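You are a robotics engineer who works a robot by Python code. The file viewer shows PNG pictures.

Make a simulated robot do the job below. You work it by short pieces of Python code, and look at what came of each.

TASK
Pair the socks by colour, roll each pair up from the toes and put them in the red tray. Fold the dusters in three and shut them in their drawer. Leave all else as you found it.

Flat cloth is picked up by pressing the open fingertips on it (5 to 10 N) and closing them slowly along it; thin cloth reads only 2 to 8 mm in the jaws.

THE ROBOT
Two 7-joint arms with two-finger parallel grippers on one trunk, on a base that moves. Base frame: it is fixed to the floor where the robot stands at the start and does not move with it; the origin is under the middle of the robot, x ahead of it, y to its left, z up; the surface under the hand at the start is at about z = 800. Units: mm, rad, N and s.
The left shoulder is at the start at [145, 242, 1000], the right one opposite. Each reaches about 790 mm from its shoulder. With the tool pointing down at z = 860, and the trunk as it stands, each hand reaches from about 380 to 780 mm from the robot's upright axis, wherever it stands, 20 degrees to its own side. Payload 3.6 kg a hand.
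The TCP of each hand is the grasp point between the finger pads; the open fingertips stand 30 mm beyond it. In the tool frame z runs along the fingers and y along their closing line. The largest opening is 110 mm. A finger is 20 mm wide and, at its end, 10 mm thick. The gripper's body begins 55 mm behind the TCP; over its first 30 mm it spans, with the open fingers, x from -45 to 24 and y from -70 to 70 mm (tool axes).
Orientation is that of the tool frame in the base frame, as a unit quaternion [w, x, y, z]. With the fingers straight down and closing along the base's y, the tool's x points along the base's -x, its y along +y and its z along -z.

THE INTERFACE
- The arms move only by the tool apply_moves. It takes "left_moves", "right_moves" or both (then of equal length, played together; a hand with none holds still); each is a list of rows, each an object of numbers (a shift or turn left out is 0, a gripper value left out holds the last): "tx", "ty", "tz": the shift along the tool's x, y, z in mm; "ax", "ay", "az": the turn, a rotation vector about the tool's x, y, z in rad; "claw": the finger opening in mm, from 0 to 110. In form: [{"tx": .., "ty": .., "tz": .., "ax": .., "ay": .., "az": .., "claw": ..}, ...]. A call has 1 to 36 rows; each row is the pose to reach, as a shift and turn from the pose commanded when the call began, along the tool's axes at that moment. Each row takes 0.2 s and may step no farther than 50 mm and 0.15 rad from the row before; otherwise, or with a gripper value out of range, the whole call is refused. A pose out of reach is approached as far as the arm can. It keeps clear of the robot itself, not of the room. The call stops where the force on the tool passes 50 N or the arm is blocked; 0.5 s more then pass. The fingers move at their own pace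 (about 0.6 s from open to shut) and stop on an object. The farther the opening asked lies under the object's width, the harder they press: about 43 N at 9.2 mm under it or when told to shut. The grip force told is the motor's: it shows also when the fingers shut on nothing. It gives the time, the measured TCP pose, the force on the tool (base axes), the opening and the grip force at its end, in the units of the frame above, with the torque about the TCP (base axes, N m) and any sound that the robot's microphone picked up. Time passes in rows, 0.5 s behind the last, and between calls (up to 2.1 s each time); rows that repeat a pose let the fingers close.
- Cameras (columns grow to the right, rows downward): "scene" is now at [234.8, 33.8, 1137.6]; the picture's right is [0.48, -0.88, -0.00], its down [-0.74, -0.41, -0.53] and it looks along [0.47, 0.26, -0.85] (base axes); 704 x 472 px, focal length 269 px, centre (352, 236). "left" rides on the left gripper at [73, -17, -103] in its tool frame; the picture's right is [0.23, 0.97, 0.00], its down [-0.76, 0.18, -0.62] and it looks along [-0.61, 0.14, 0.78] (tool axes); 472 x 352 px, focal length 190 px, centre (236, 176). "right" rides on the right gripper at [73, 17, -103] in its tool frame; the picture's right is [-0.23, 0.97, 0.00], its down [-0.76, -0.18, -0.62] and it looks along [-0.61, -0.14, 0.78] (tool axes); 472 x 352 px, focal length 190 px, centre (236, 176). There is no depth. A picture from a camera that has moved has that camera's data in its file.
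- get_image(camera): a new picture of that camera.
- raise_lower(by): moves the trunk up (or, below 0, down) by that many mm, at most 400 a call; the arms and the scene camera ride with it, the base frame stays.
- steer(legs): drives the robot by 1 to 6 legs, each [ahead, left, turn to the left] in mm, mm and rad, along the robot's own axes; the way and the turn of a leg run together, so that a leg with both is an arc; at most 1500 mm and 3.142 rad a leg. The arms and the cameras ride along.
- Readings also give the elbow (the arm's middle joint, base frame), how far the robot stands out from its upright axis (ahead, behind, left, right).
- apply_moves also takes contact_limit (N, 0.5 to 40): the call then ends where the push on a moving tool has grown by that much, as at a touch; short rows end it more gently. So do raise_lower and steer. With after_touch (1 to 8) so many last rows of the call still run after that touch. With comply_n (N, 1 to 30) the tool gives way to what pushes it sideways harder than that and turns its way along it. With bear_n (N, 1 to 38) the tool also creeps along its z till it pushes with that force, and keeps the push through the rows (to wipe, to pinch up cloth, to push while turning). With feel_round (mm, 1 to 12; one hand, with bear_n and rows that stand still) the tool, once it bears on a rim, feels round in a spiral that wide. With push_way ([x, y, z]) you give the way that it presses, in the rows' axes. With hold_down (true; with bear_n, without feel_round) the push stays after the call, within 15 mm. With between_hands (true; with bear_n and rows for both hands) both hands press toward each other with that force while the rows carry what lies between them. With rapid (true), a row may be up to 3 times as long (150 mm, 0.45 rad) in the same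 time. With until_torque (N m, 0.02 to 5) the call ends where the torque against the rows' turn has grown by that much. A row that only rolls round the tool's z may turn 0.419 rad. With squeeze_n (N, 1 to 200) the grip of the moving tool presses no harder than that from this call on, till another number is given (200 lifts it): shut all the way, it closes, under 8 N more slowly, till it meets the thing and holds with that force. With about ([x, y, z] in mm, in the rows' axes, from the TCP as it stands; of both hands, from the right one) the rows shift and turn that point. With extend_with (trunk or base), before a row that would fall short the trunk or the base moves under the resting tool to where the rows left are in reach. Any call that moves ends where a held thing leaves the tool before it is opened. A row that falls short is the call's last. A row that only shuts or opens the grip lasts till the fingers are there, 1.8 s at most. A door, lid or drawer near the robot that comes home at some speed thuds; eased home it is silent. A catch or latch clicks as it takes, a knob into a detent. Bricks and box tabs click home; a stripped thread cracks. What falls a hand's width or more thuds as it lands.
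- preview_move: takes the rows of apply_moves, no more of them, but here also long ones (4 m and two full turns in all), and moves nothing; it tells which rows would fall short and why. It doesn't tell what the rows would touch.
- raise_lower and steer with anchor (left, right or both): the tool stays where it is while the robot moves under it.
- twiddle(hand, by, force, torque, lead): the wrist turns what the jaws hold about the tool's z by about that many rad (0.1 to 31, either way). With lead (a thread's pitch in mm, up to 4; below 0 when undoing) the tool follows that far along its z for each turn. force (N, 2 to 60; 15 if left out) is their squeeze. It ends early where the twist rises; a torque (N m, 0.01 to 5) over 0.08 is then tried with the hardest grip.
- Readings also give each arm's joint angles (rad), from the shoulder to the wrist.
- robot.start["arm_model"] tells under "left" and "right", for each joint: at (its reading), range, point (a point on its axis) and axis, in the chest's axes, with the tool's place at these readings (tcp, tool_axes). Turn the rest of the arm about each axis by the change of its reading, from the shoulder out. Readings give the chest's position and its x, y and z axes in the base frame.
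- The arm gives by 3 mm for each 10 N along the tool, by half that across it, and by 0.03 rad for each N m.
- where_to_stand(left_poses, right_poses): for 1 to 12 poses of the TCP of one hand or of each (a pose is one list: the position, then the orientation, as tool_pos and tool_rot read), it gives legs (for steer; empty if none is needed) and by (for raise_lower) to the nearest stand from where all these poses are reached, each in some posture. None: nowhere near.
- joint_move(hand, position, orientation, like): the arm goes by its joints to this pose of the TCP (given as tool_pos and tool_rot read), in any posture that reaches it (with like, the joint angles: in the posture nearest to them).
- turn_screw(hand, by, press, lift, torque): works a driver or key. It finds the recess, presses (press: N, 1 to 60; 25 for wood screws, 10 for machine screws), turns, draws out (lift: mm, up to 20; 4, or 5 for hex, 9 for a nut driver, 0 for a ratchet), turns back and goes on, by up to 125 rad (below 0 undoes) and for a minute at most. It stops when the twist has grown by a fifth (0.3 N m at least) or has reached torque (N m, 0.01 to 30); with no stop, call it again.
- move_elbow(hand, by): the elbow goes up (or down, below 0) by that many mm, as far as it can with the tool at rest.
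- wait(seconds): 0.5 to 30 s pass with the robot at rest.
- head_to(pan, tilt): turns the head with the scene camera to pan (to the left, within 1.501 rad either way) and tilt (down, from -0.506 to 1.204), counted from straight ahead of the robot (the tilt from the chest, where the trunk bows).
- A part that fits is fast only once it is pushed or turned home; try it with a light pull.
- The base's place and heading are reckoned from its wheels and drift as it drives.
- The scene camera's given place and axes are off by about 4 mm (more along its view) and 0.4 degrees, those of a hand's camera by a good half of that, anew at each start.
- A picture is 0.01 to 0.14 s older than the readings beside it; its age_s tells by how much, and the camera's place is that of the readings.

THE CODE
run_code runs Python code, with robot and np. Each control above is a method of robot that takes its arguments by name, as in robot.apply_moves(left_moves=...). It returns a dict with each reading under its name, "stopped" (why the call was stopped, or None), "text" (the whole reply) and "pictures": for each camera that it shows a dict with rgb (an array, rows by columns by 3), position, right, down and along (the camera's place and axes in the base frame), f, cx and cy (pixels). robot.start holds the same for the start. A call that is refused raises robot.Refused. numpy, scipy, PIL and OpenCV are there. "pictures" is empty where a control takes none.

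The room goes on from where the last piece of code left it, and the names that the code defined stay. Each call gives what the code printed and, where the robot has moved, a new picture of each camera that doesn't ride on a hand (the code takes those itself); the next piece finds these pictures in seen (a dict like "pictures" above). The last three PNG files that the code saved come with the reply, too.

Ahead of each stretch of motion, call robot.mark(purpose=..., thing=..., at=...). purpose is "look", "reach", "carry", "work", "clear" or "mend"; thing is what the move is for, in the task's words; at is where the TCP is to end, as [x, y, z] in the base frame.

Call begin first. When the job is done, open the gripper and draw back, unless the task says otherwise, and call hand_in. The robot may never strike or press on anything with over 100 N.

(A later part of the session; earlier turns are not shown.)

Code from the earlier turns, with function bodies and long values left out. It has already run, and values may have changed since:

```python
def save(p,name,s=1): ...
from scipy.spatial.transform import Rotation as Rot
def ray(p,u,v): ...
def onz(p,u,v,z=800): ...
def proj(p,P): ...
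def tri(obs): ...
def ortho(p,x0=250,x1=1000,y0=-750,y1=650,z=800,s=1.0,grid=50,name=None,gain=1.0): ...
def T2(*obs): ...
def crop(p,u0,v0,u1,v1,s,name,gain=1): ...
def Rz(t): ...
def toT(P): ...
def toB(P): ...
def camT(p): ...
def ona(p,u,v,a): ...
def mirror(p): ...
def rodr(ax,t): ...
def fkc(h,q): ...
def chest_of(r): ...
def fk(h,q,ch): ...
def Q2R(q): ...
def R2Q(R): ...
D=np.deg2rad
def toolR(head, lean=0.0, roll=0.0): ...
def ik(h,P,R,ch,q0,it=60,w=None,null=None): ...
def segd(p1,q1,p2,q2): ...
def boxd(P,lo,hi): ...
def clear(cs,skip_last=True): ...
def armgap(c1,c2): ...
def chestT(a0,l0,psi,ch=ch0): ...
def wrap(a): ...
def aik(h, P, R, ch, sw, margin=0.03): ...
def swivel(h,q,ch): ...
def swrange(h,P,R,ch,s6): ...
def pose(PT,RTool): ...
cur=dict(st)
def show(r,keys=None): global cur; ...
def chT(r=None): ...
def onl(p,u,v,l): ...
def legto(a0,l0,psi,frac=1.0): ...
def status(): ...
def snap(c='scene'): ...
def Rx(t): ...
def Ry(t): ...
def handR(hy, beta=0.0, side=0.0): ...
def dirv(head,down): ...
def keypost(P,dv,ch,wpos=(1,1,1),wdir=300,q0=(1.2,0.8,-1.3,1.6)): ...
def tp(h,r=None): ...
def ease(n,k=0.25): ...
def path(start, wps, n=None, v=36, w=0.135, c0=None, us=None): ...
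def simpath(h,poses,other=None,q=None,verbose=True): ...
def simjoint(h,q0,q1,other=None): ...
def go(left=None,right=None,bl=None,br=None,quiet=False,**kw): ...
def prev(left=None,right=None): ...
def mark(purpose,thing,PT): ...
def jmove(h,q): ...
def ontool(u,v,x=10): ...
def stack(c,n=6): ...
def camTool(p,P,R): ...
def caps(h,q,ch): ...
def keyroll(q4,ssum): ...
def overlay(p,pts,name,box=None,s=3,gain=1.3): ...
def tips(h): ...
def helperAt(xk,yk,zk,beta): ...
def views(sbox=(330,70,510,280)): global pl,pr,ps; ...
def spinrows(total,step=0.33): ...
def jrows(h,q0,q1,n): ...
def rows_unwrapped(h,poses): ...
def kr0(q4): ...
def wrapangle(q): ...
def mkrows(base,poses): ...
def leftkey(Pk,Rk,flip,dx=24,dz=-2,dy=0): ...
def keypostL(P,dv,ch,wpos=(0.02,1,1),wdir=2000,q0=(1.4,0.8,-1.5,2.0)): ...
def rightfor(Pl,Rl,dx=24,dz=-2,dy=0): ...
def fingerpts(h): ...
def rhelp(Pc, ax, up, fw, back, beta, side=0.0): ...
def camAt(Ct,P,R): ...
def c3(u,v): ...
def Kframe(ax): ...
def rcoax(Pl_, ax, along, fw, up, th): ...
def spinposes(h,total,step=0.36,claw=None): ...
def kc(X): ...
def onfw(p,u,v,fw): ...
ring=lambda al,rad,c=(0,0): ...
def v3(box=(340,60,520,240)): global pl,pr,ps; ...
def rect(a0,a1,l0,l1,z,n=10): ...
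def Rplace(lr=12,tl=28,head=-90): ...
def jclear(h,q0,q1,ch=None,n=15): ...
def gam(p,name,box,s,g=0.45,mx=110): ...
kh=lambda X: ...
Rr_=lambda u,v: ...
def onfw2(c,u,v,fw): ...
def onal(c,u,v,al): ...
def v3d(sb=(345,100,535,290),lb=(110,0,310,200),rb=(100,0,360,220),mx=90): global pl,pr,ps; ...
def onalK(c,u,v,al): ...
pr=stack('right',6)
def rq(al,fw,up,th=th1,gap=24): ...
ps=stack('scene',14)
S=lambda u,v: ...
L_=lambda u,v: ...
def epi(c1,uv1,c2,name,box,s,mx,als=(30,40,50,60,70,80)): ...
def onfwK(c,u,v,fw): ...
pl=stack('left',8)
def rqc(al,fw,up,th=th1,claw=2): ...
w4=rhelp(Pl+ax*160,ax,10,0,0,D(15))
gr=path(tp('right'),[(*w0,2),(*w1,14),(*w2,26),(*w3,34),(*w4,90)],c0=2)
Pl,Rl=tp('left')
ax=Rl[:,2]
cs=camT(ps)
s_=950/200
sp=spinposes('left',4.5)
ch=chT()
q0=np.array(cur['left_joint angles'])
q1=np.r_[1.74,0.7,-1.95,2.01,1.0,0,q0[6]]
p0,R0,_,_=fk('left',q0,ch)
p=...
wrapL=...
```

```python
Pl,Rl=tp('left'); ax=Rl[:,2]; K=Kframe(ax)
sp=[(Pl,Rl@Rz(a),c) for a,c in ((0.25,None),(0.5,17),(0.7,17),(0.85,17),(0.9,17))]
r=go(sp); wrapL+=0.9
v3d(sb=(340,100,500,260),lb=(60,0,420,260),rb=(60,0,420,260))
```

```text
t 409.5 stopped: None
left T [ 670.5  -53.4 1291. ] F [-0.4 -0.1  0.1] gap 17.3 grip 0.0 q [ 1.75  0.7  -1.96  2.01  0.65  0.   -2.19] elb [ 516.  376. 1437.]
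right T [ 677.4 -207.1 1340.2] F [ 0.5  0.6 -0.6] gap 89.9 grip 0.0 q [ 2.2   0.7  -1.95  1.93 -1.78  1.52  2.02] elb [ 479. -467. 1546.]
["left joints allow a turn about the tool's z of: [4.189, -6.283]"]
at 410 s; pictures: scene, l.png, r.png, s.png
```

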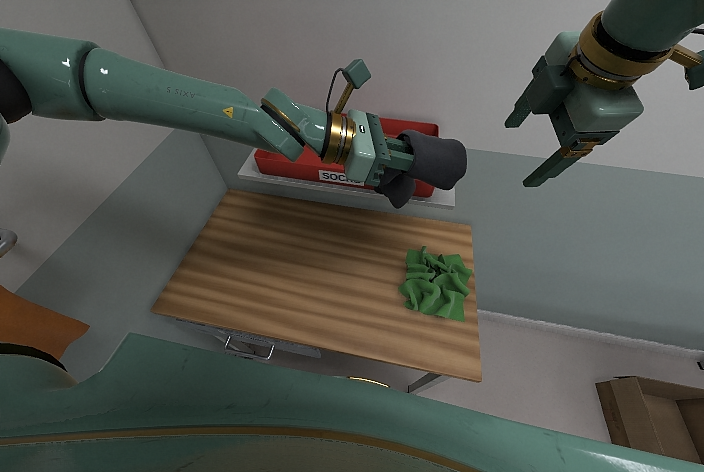

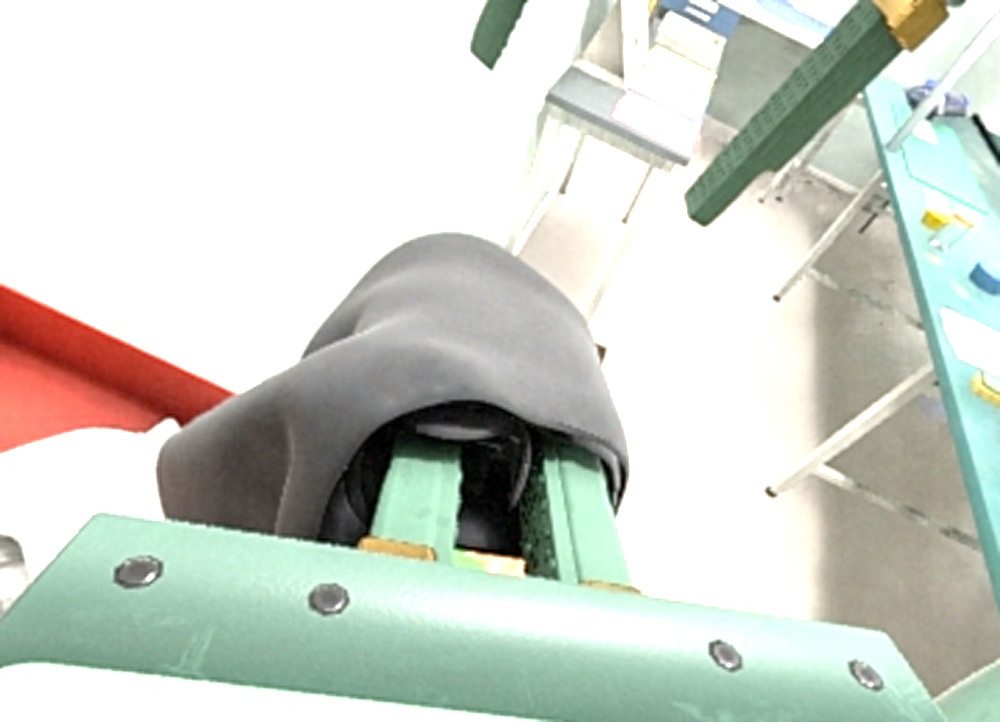

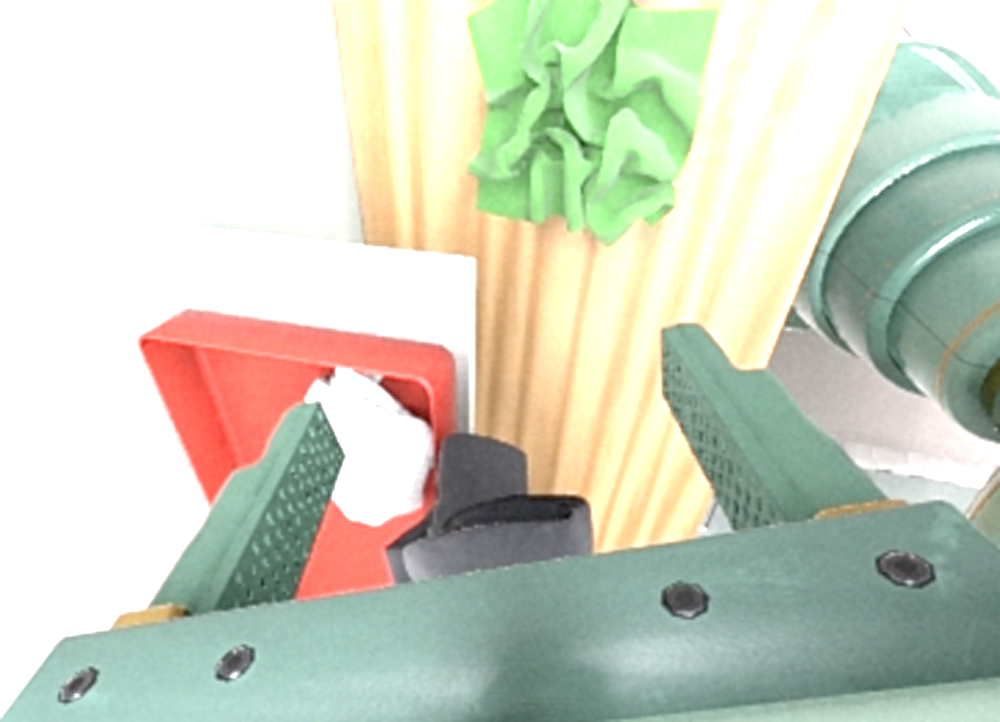

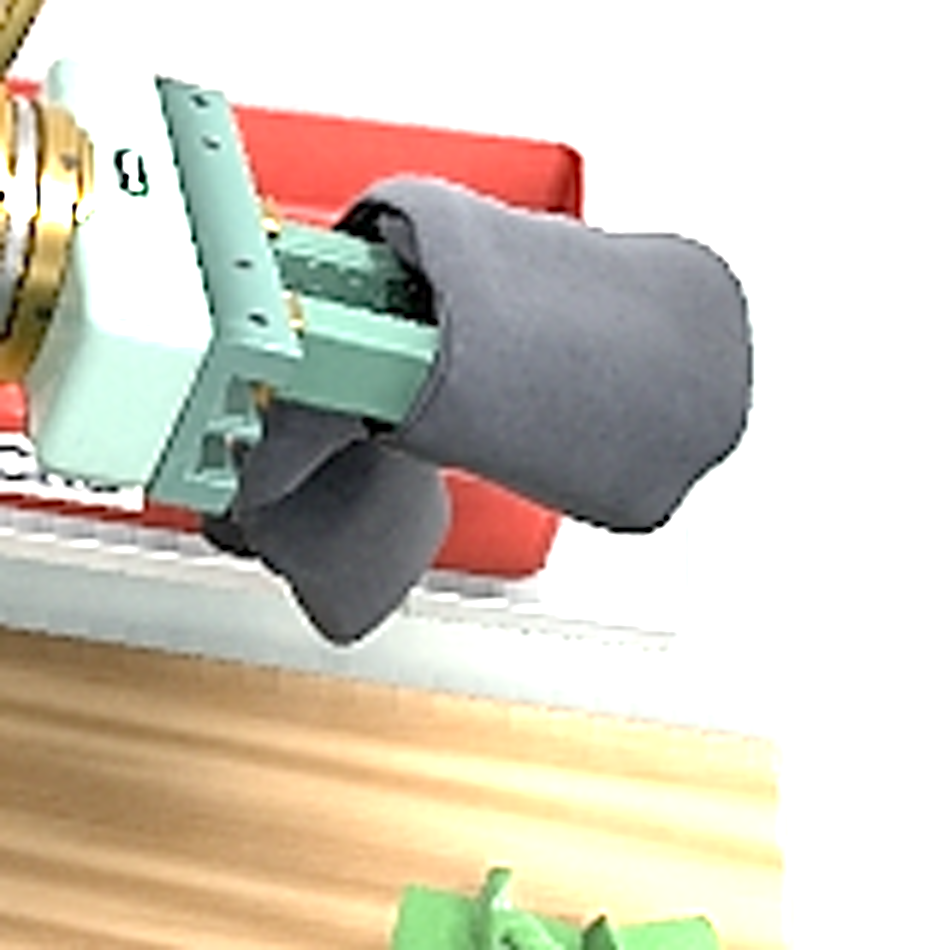

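```python
Pl,Rl=tp('left'); ax=Rl[:,2]; K=Kframe(ax)
cs=camT(ps); s_=950/160
for nm,(u,v) in dict(in1=(208,525),in2=(250,555),tip=(345,642),out=(445,510),edge=(245,470),rin=(440,350),rout=(750,370),heel=(640,530)).items():
    print(nm,[onfwK(cs,340+u/s_,100+v/s_,f) for f in (-20,10,30,50)])
print((K.T@Rl).round(2))
```

```text
in1 [array([-41.4, -20. , -53.9]), array([-26.7,  10. , -80.4]), array([-16.9,  30. , -98. ]), array([  -7. ,   50. , -115.7])]
in2 [array([-26. , -20. , -61.8]), array([ -9.7,  10. , -89. ]), array([   1.2,   30. , -107.2]), array([  12. ,   50. , -125.3])]
tip [array([ 15.7, -20. , -88.7]), array([  36.1,   10. , -118.6]), array([  49.7,   30. , -138.5]), array([  63.3,   50. , -158.4])]
out [array([ 19., -20., -34.]), array([ 39.7,  10. , -58.5]), array([ 53.5,  30. , -74.8]), array([ 67.4,  50. , -91.2])]
edge [array([-39.3, -20. , -33.5]), array([-24.4,  10. , -58. ]), array([-14.4,  30. , -74.3]), array([ -4.4,  50. , -90.6])]
rin [array([ -8.1, -20. ,  13.1]), array([10. , 10. , -6.7]), array([ 22.,  30., -20.]), array([ 34. ,  50. , -33.2])]
rout [array([ 71.4, -20. ,  26.9]), array([97.3, 10. ,  8.4]), array([114.6,  30. ,  -3.9]), array([131.8,  50. , -16.3])]
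heel [array([ 76.5, -20. , -28. ]), array([102.9,  10. , -51.9]), array([120.5,  30. , -67.8]), array([138.1,  50. , -83.8])]
[[-0.   -0.    1.  ]
 [ 0.05 -1.   -0.  ]
 [ 1.    0.05 -0.  ]]
at 410 s; pictures: none, as the robot has not moved
```

```python
sp=spinposes('left',3.2)[1:]
if 'every row' in prev(sp):
    r=go(sp); wrapL+=3.2
v3d(sb=(340,100,500,260),lb=(60,0,420,260),rb=(60,0,420,260))
```

```text
preview: every row is in reach
t 413.0 stopped: None
left T [ 671.2  -53.3 1291.6] F [-0.6 -0.1 -0.6] gap 17.3 grip 0.1 q [ 1.75  0.7  -1.96  2.01 -1.71 -0.   -3.03] elb [ 516.  376. 1437.]
right T [ 677.4 -207.1 1340.1] F [ 0.6  0.6 -0.6] gap 89.9 grip 0.0 q [ 2.2   0.7  -1.95  1.93 -1.78  1.52  2.02] elb [ 479. -467. 1546.]
["left joints allow a turn about the tool's z of: [1.047, -6.283]"]
at 413 s; pictures: scene, l.png, r.png, s.png
```

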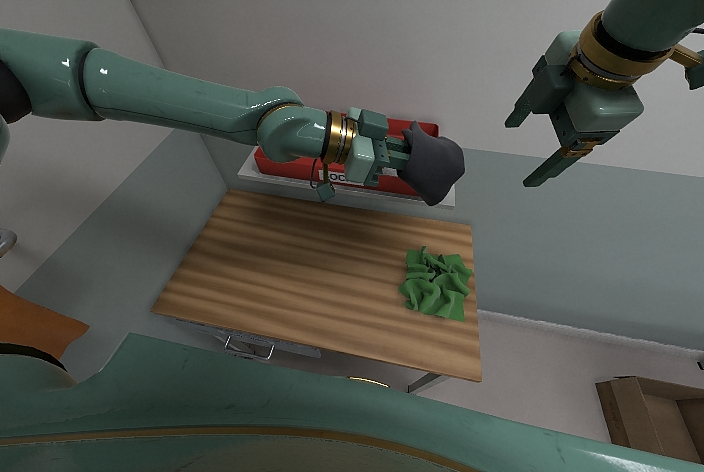

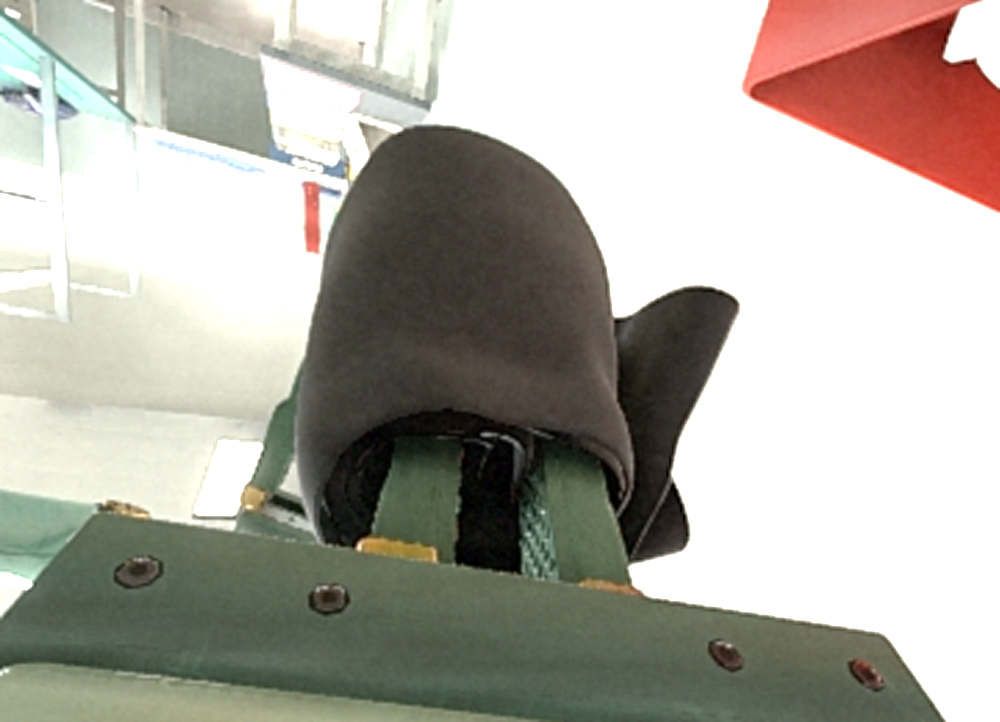

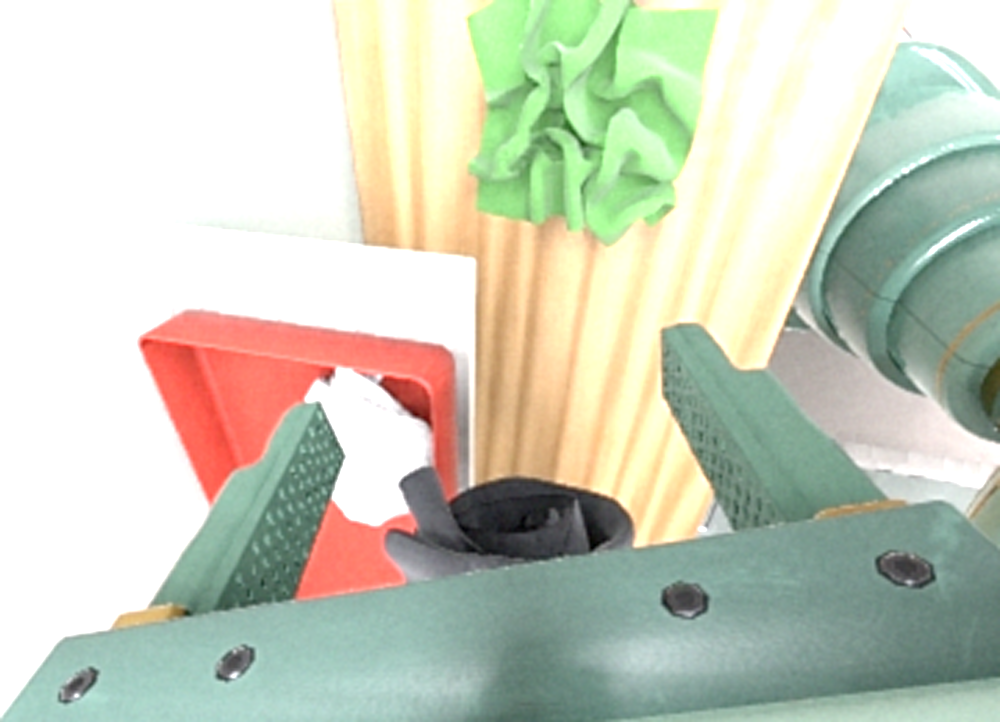

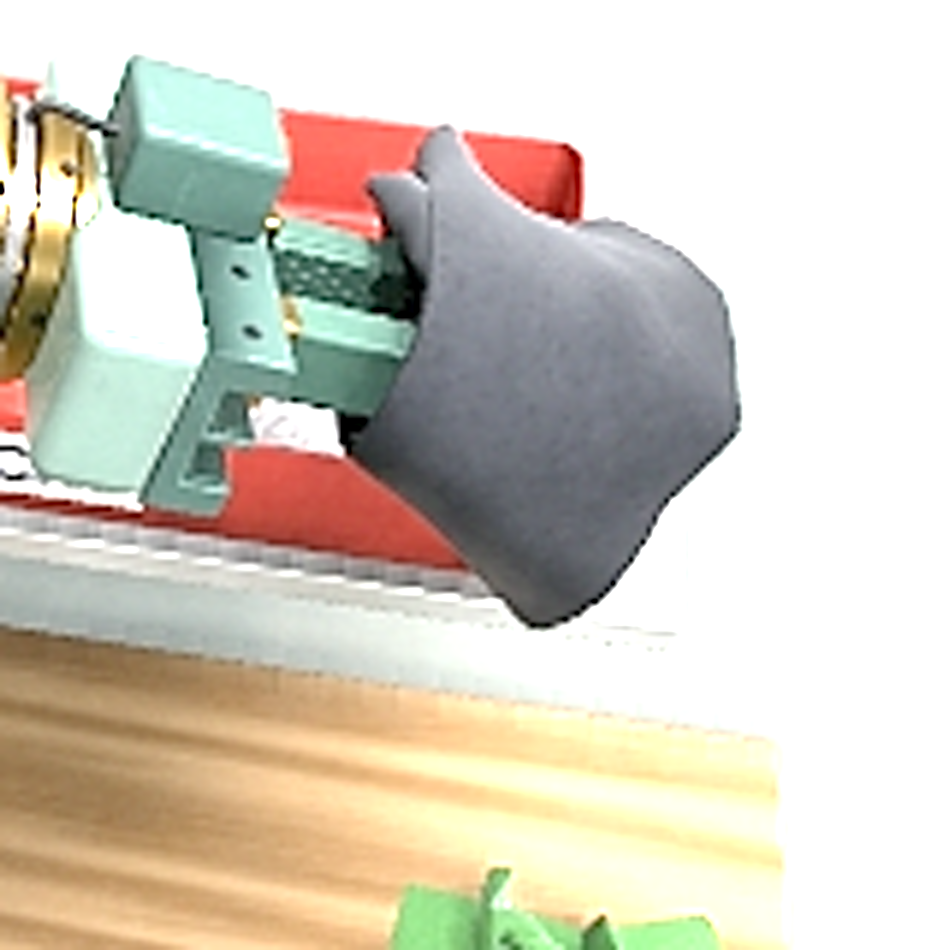

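```python
Pl,Rl=tp('left'); ax=Rl[:,2]; K=Kframe(ax); print(Pl,ax,(K.T@Rl).round(2))
cs_,cr_,cl_=camT(ps),camT(pr),camT(pl); s_=950/160; t_=1000/360
S=lambda u,v:(cs_,340+u/s_,100+v/s_); Rr_=lambda u,v:(cr_,60+u/t_,v/t_); L=lambda u,v:(cl_,60+u/t_,v/t_)
for nm,o in dict(A=[L(725,292),Rr_(418,472)],B=[L(688,545),S(445,130)],B2=[L(688,545),Rr_(388,540)],B3=[S(445,130),Rr_(388,540)],C=[S(372,183),L(688,545)],C2=[S(372,183),L(738,305)],heel=[S(545,628),L(420,127)],heel2=[Rr_(520,478),L(450,127)],out=[S(738,420),Rr_(632,530)]).items():
    X,e=tri(o); print(nm,kc(X),np.round(e,1))
ring=lambda al,rad,c=(0,0):[Pl+K@[al,c[0]+rad*np.cos(t),c[1]+rad*np.sin(t)] for t in np.linspace(0,6.28,24)]
def fingers(P,R,g):
    out=[]
    for sg in (-1,1):
        for x in (-10,10):
            for z in np.linspace(-40,30,8): out.append(P+R@[x,sg*g/2,z])
    return out
wb=rhelp(Pl+ax*56,ax,-3,8,0,D(5))
pts=fingers(*wb,110)
overlay(pl,pts,'l.png',(100,0,420,230),3,2.2); overlay(ps,pts,'s.png',(370,90,510,230),6,1.8); overlay(pr,pts,'r.png',(130,120,350,240),4,2.0)
```

```text
[ 671.15106229  -53.30020247 1291.6       ] [ 0.26477303 -0.91655266 -0.29971063] [[ 0.   -0.    1.  ]
 [ 0.02  1.    0.  ]
 [-1.    0.02 -0.  ]]
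A [ 73.2  65.4 -38.4] [8. 8.]
B [ 8.9 65.  22. ] [0.5 0.5]
B2 [39.6 66.8 17.5] [25.3 25.3]
B3 [35.9 86.8 -7.9] [19.9 19.9]
C [-8.2 53.5  8.3] [0.2 0.2]
C2 [ 18.   70.  -24.5] [24.5 24.5]
heel [ 61.6 -31.3 -58.7] [1.6 1.6]
heel2 [ 68.5  -9.8 -54.3] [13.9 13.9]
out [ 65.6 -52.1  21.9] [11.8 11.8]
at 413 s; pictures: l.png, s.png, r.png
```

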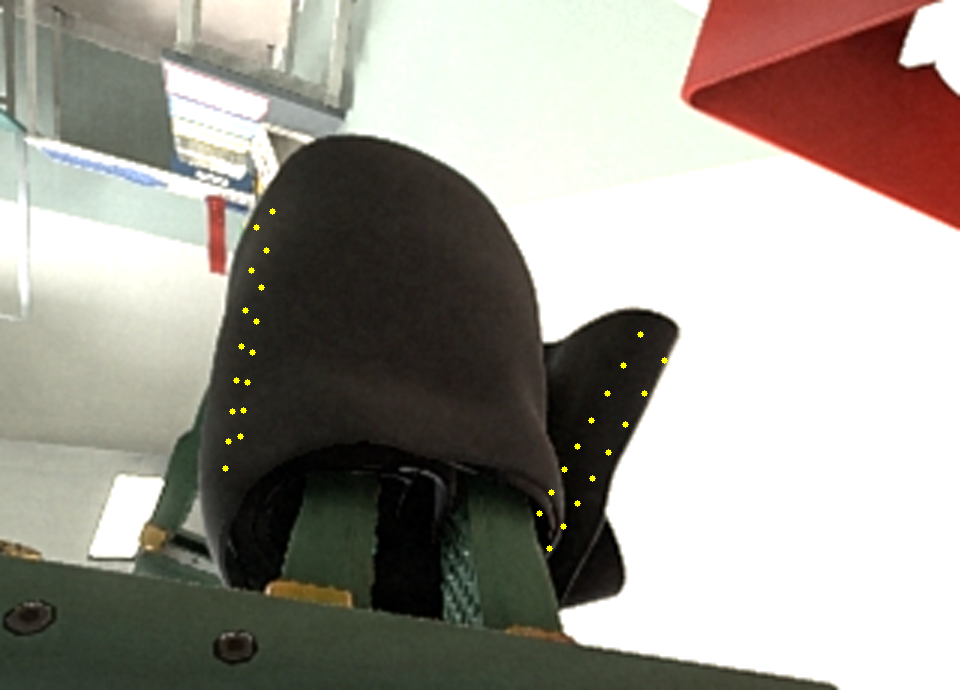

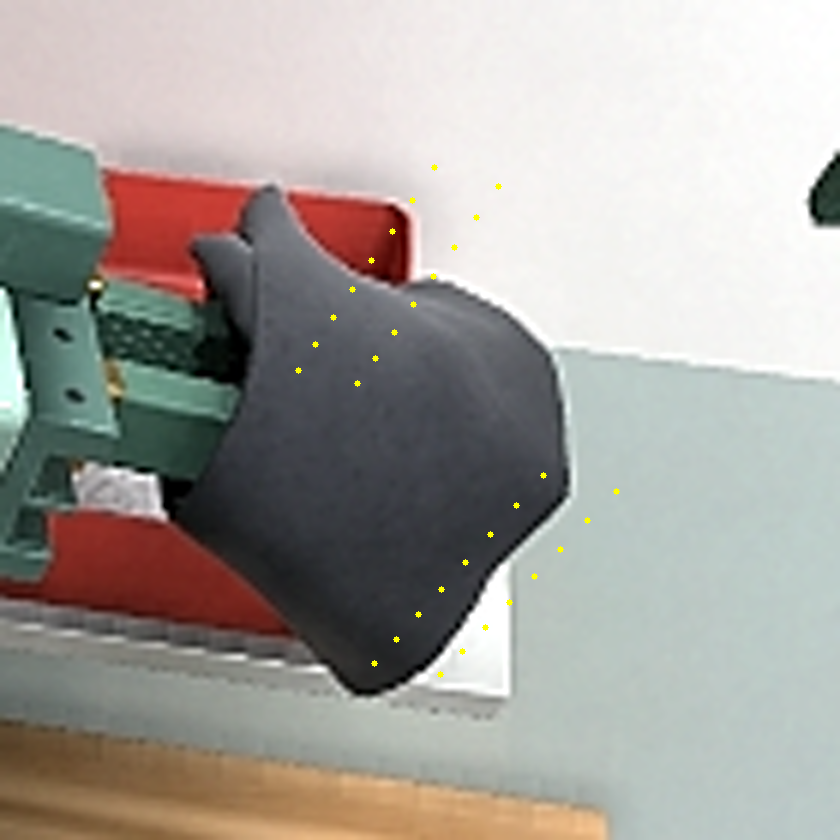

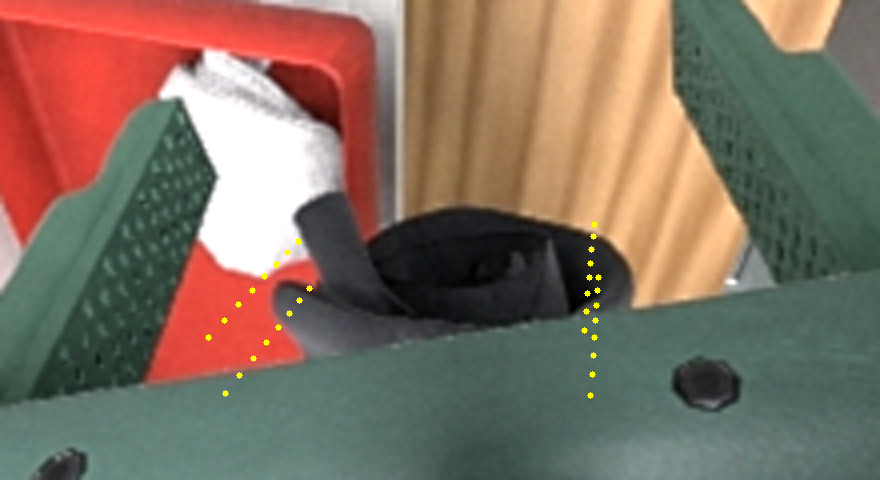

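```python
for nm,o in dict(nearR=Rr_(632,535),nearR2=Rr_(615,500),botR=Rr_(520,478),cuffR1=Rr_(388,540),cuffR2=Rr_(402,482),cuffR3=Rr_(432,468),rollfarR=Rr_(450,500),nearL=L(300,400),nearL2=L(325,250),farL=L(610,290),cuffL=L(738,305)).items():
    print(nm,[onalK(o[0],o[1],o[2],a) for a in (30,50,65,80)])
wa=rhelp(Pl+ax*72,ax,60,6,0,D(2)); wb=rhelp(Pl+ax*56,ax,-6,2,0,D(5))
gr=path(tp('right'),[(*wa,110),(*wb,110)],c0=90,v=26)
gl=[(Pl,Rl,None)]*(len(gr)-3)+[(Pl,Rl,9)]*3
for P,R,c in gr: print(kc(P),round(c))
simpath('right',gr); prev(gl,gr)
```

```text
nearR [array([ 30. , -52.2, -58.7]), array([ 50. , -56.4, -20.7]), array([ 65. , -59.6,   7.9]), array([ 80. , -62.8,  36.4])]
nearR2 [array([  30. ,  -38. , -105.7]), array([ 50. , -44.3, -60.8]), array([ 65. , -49.1, -27.2]), array([ 80. , -53.8,   6.5])]
botR [array([  30. ,   36.4, -148.8]), array([ 50. ,  19.3, -97.7]), array([ 65. ,   6.5, -59.4]), array([ 80. ,  -6.3, -21. ])]
cuffR1 [array([ 30. ,  95.2, -49.6]), array([ 50. ,  69.6, -12.9]), array([65. , 50.4, 14.7]), array([80. , 31.2, 42.2])]
cuffR2 [array([  30. ,  136.8, -148.2]), array([ 50. , 105.2, -97.2]), array([ 65. ,  81.5, -58.9]), array([ 80. ,  57.7, -20.7])]
cuffR3 [array([  30. ,  123.5, -178.8]), array([  50. ,   93.8, -123.4]), array([ 65. ,  71.5, -81.8]), array([ 80. ,  49.3, -40.2])]
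rollfarR [array([  30. ,   77.9, -110.1]), array([ 50. ,  54.8, -64.6]), array([ 65. ,  37.5, -30.5]), array([80. , 20.1,  3.6])]
nearL [array([ 30. , -52.2,  10.5]), array([ 50. , -57.7,  23. ]), array([ 65. , -61.8,  32.4]), array([ 80. , -66. ,  41.8])]
nearL2 [array([ 30. , -46.2, -31.8]), array([ 50. , -50.8, -25.6]), array([ 65. , -54.3, -20.9]), array([ 80. , -57.7, -16.3])]
farL [array([ 30. ,  23. , -37.2]), array([ 50. ,  28.8, -31.9]), array([ 65. ,  33.1, -27.8]), array([ 80. ,  37.5, -23.8])]
cuffL [array([ 30. ,  55.9, -40.5]), array([ 50. ,  66.6, -35.7]), array([ 65. ,  74.6, -32. ]), array([ 80. ,  82.7, -28.3])]
[119.9 -29.1  88.3] 92
[103.5 -14.7  81.2] 97
[87.4 -2.4 71.9] 103
[74.3  5.1 62. ] 109
[64.6  8.2 48.9] 110
[58.7  8.1 27.8] 110
[56.3  4.7  5.1] 110
[56.  2. -6.] 110
sim right 8 rows err 0.0 gap 8 {'tray': 88} qend [ 1.89  0.49 -1.84  1.67 -1.56  1.35  2.02]
preview: every row is in reach
at 413 s; pictures: scene
```

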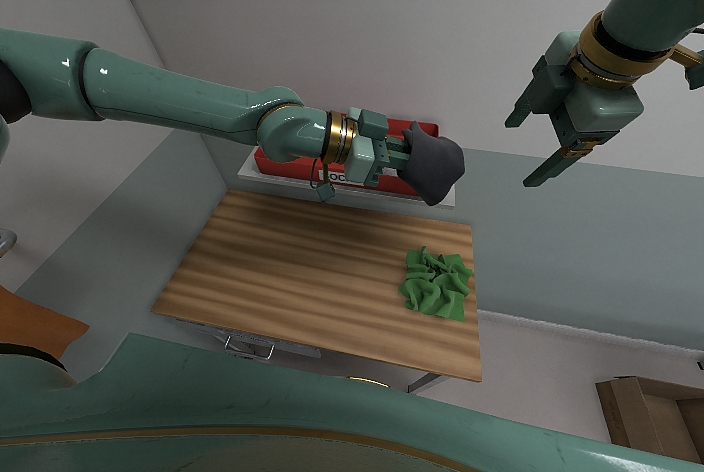

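```python
wa=rhelp(Pl+ax*74,ax,66,12,0,D(-6)); wm=rhelp(Pl+ax*61,ax,36,-2,0,D(-6)); wb=rhelp(Pl+ax*55,ax,-6,-7,0,D(1))
gr=path(tp('right'),[(*wa,110),(*wm,110),(*wb,110)],c0=90,v=22)
gl=[(Pl,Rl,None)]*(len(gr)-3)+[(Pl,Rl,9)]*3
for P,R,c in gr: print(kc(P),kc(P+R@[0,55,30]),kc(P+R@[0,-55,30]),round(c))
simpath('right',gr)
if 'every row' in prev(gl,gr):
    mark('reach','dark sock roll',wb[0])
    r=go(gl,gr)
    v3d(sb=(340,70,520,250),lb=(60,0,420,260),rb=(60,0,420,260))
```

```text
[122.5 -28.2  89.3] [133.4 -74.8  48.8] [127.7  32.2  73.6] 92
[111.  -13.6  85.1] [119.4 -63.   47.4] [115.6  45.5  65.1] 95
[96.9 -0.4 79.1] [102.2 -53.   45.4] [100.4  56.7  53.5] 100
[84.4  7.6 72.6] [ 86.9 -47.8  43.6] [86.3 62.2 41.9] 105
[74. 12. 66.] [ 74.  -45.8  41.9] [74.  63.6 30.4] 110
[65.9  5.9 52.2] [ 65.9 -52.   28.1] [65.9 57.4 16.6] 110
[60.4 -2.5 33.8] [ 60.4 -60.2   9.3] [60.4 49.3 -1.5] 110
[56.8 -5.8 15.8] [ 56.8 -62.  -11.8] [ 56.8  47.9 -16.6] 110
[55.3 -7.   1.2] [ 55.3 -62.1 -28.7] [ 55.3  47.9 -28.9] 110
[55. -7. -6.] [ 55.  -61.5 -37. ] [ 55.   48.5 -35. ] 110
sim right 10 rows err 0.0 gap 8 {'tray': 96} qend [ 1.9   0.47 -1.85  1.65 -1.51  1.4   1.96]
preview: every row is in reach
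t 415.9 stopped: None
left T [ 670.8  -53.6 1291.8] F [-0.2 -0.1 -0.2] gap 8.5 grip 0.1 q [ 1.73  0.7  -1.93  2.01 -1.73  0.02 -3.03] elb [ 516.  377. 1432.]
right T [ 678.4 -103.3 1269. ] F [-0.4  0.1 -0.8] gap 110.1 grip 0.0 q [ 1.88  0.48 -1.83  1.66 -1.53  1.42  1.97] elb [ 543. -405. 1484.]
["left joints allow a turn about the tool's z of: [1.047, -6.283]", "right joints allow a turn about the tool's z of: [1.047, -4.887]"]
at 416 s; pictures: scene, l.png, r.png, s.png
```

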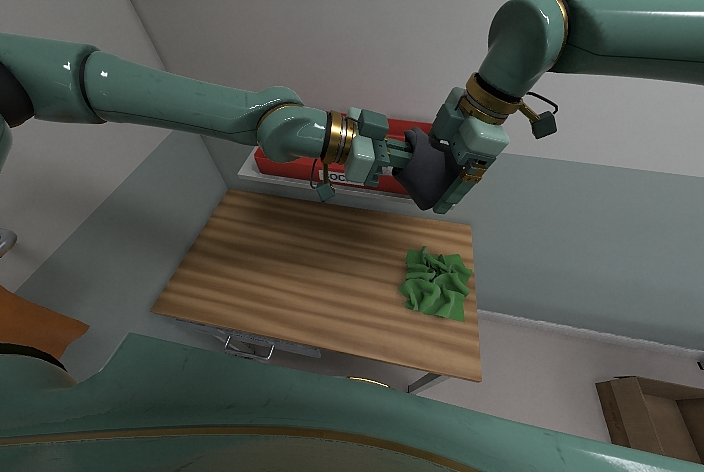

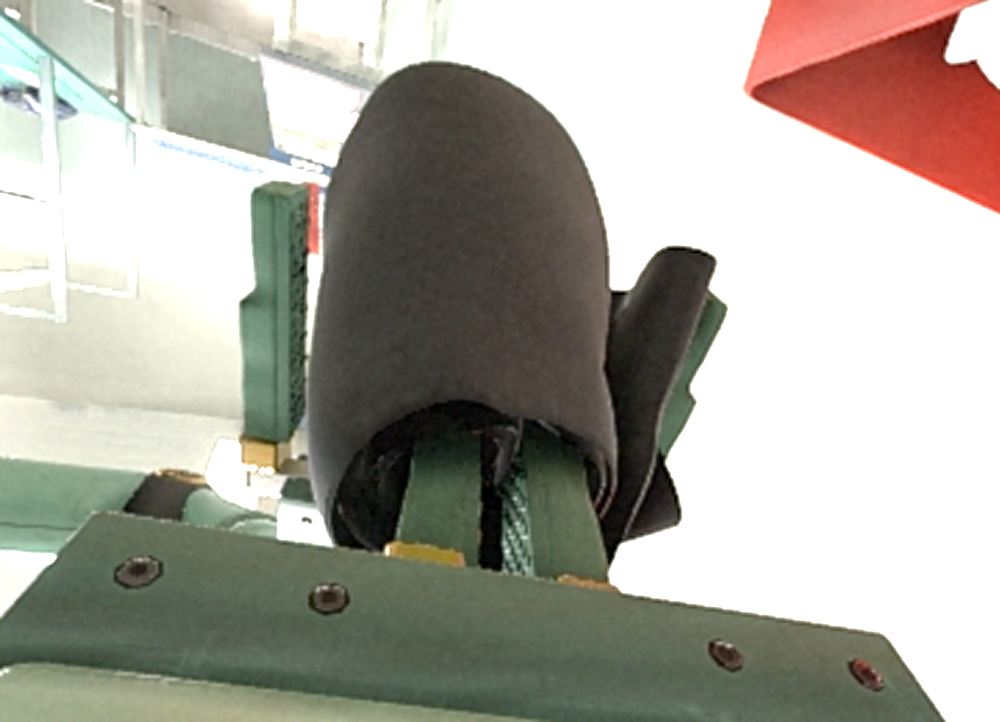

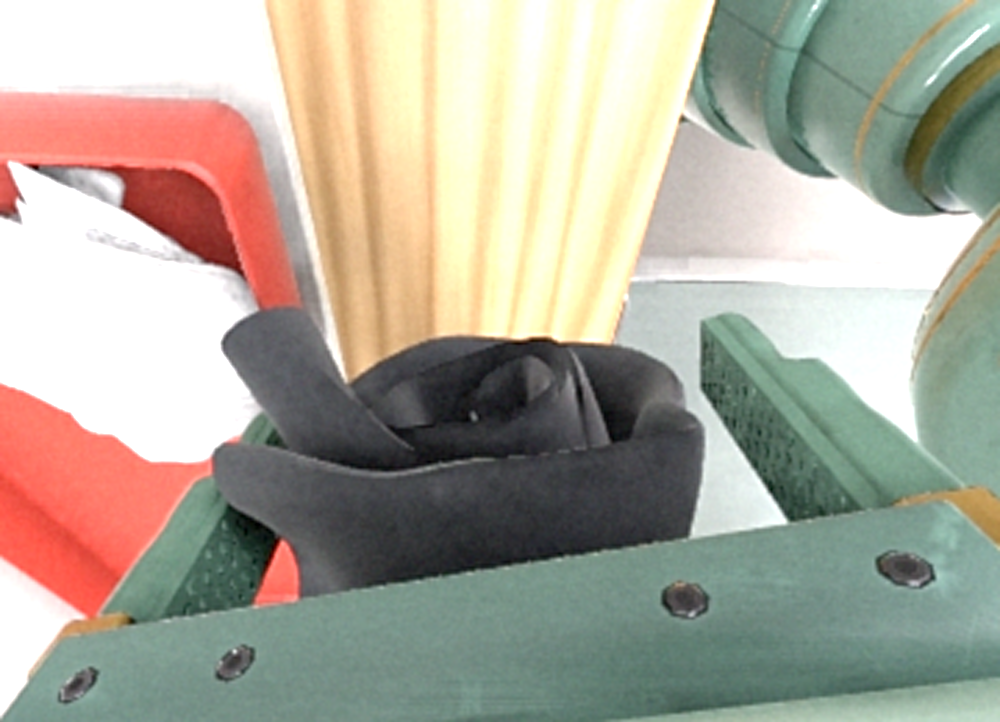

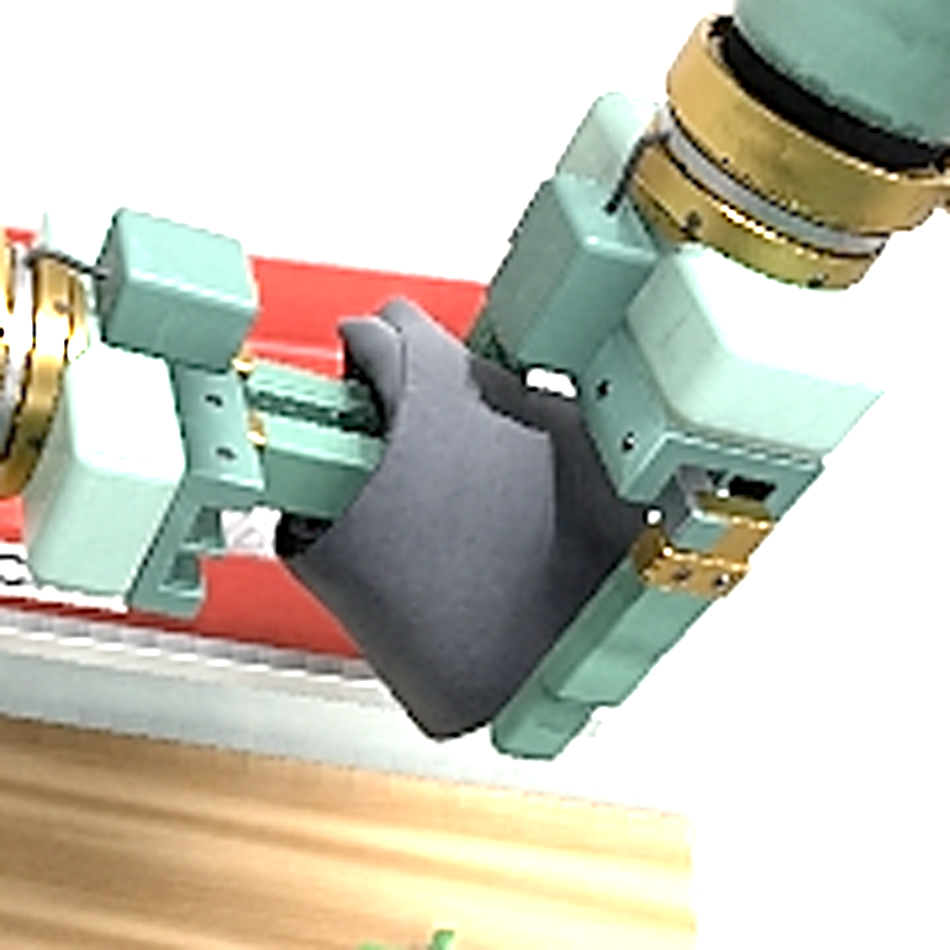

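```python
Pr,Rr=tp('right')
Pe=Pr+K[:,1]*4-K[:,2]*3
gr=[(Pr+(Pe-Pr)*s,Rr,c) for s,c in ((0.4,85),(0.8,60),(1,35),(1,4))]
r=go(None,gr,squeeze_n=22)
v3d(sb=(340,70,520,250),lb=(60,0,420,260),rb=(60,0,420,260))
```

```text
t 420.5 stopped: None
left T [ 671.   -53.  1291.6] F [-0.5  1.6 -0.9] gap 7.5 grip 0.0 q [ 1.73  0.7  -1.94  2.01 -1.72  0.02 -3.03] elb [ 516.  377. 1433.]
right T [ 682.1 -102.1 1266.1] F [ 0.4 -0.9  0.1] gap 16.2 grip 16.0 q [ 1.87  0.47 -1.83  1.64 -1.53  1.42  1.95] elb [ 545. -402. 1482.]
["right joints allow a turn about the tool's z of: [1.047, -4.887]"]
at 421 s; pictures: scene, l.png, r.png, s.png
```

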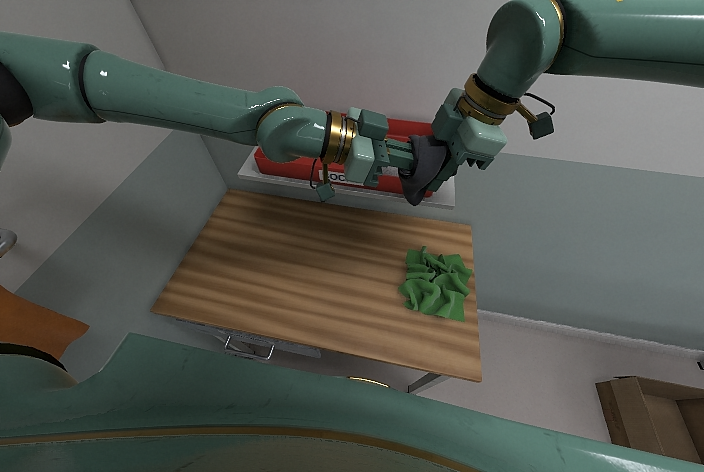

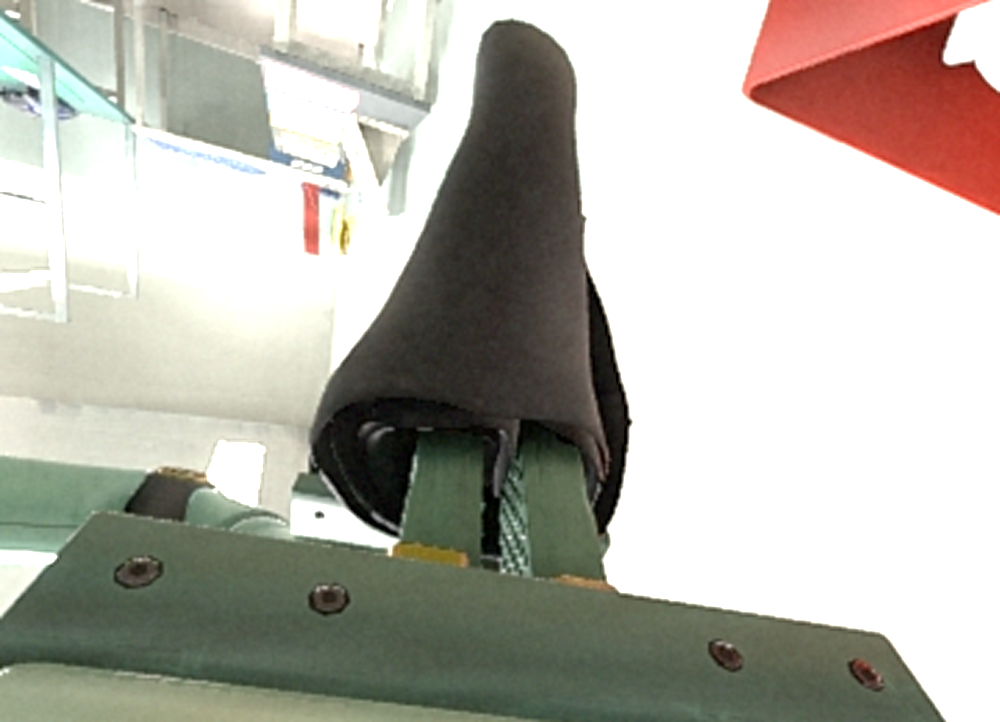

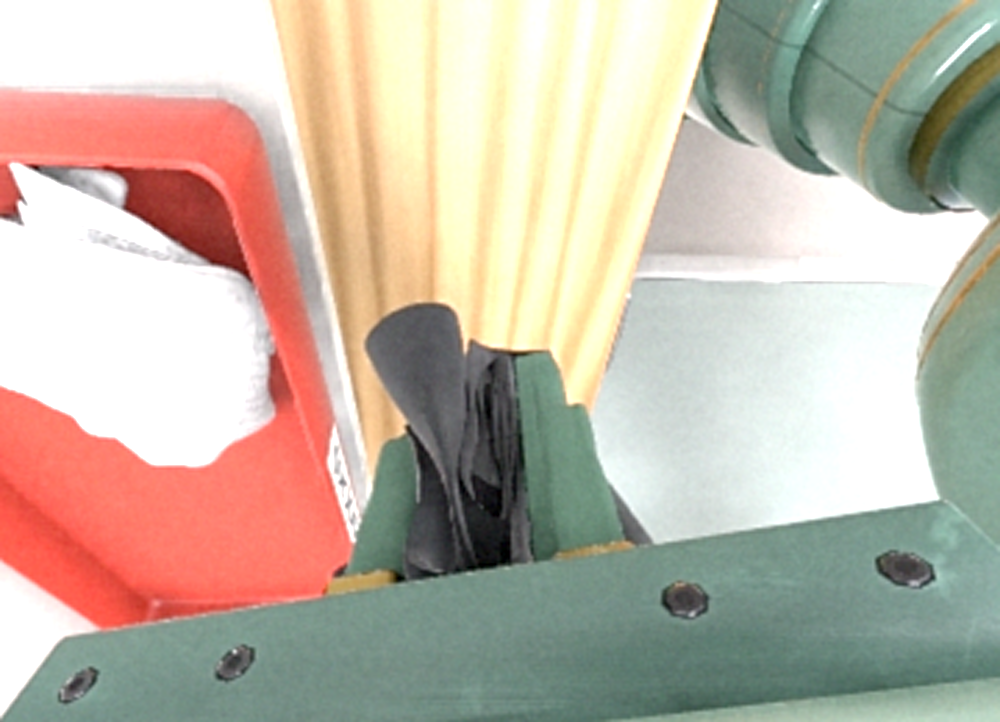

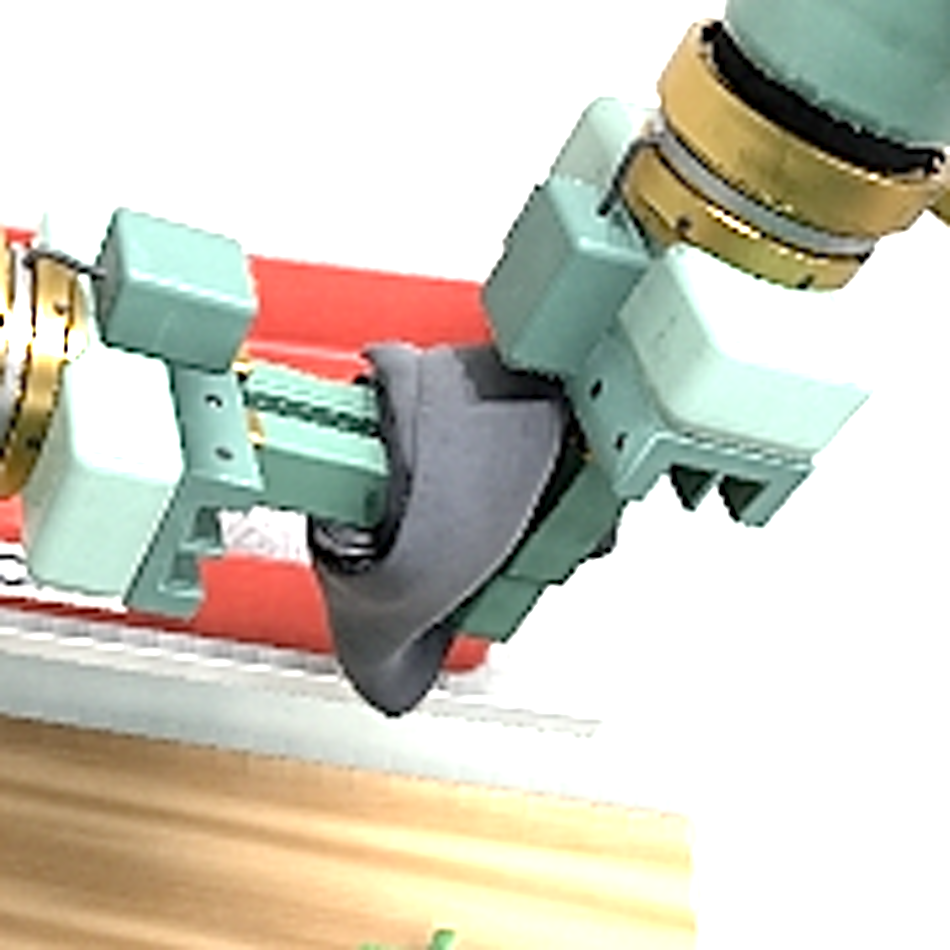

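```python
Pl0,Rl0=tp('left'); Pr0,Rr0=tp('right')
gl=[(Pl0-ax*20*x,Rl0,None) for x in ease(5)]
mark('clear','dark sock roll: slip it off the left fingers',gl[-1][0])
r=go(gl,None)
v3d(sb=(340,70,520,250),lb=(60,0,420,260),rb=(60,0,420,260))
```

```text
t 422.0 stopped: None
left T [ 665.9  -34.8 1297.4] F [-0.4  0.1  0.1] gap 8.5 grip 0.1 q [ 1.86  0.74 -2.07  2.05 -1.92 -0.08 -2.74] elb [ 504.  386. 1458.]
right T [ 682.7 -101.5 1266. ] F [-0.4  0.4 -0.8] gap 14.7 grip 19.0 q [ 1.87  0.46 -1.83  1.63 -1.52  1.42  1.95] elb [ 546. -402. 1481.]
["left joints allow a turn about the tool's z of: [1.047, -5.934]"]
at 422 s; pictures: scene, l.png, r.png, s.png
```

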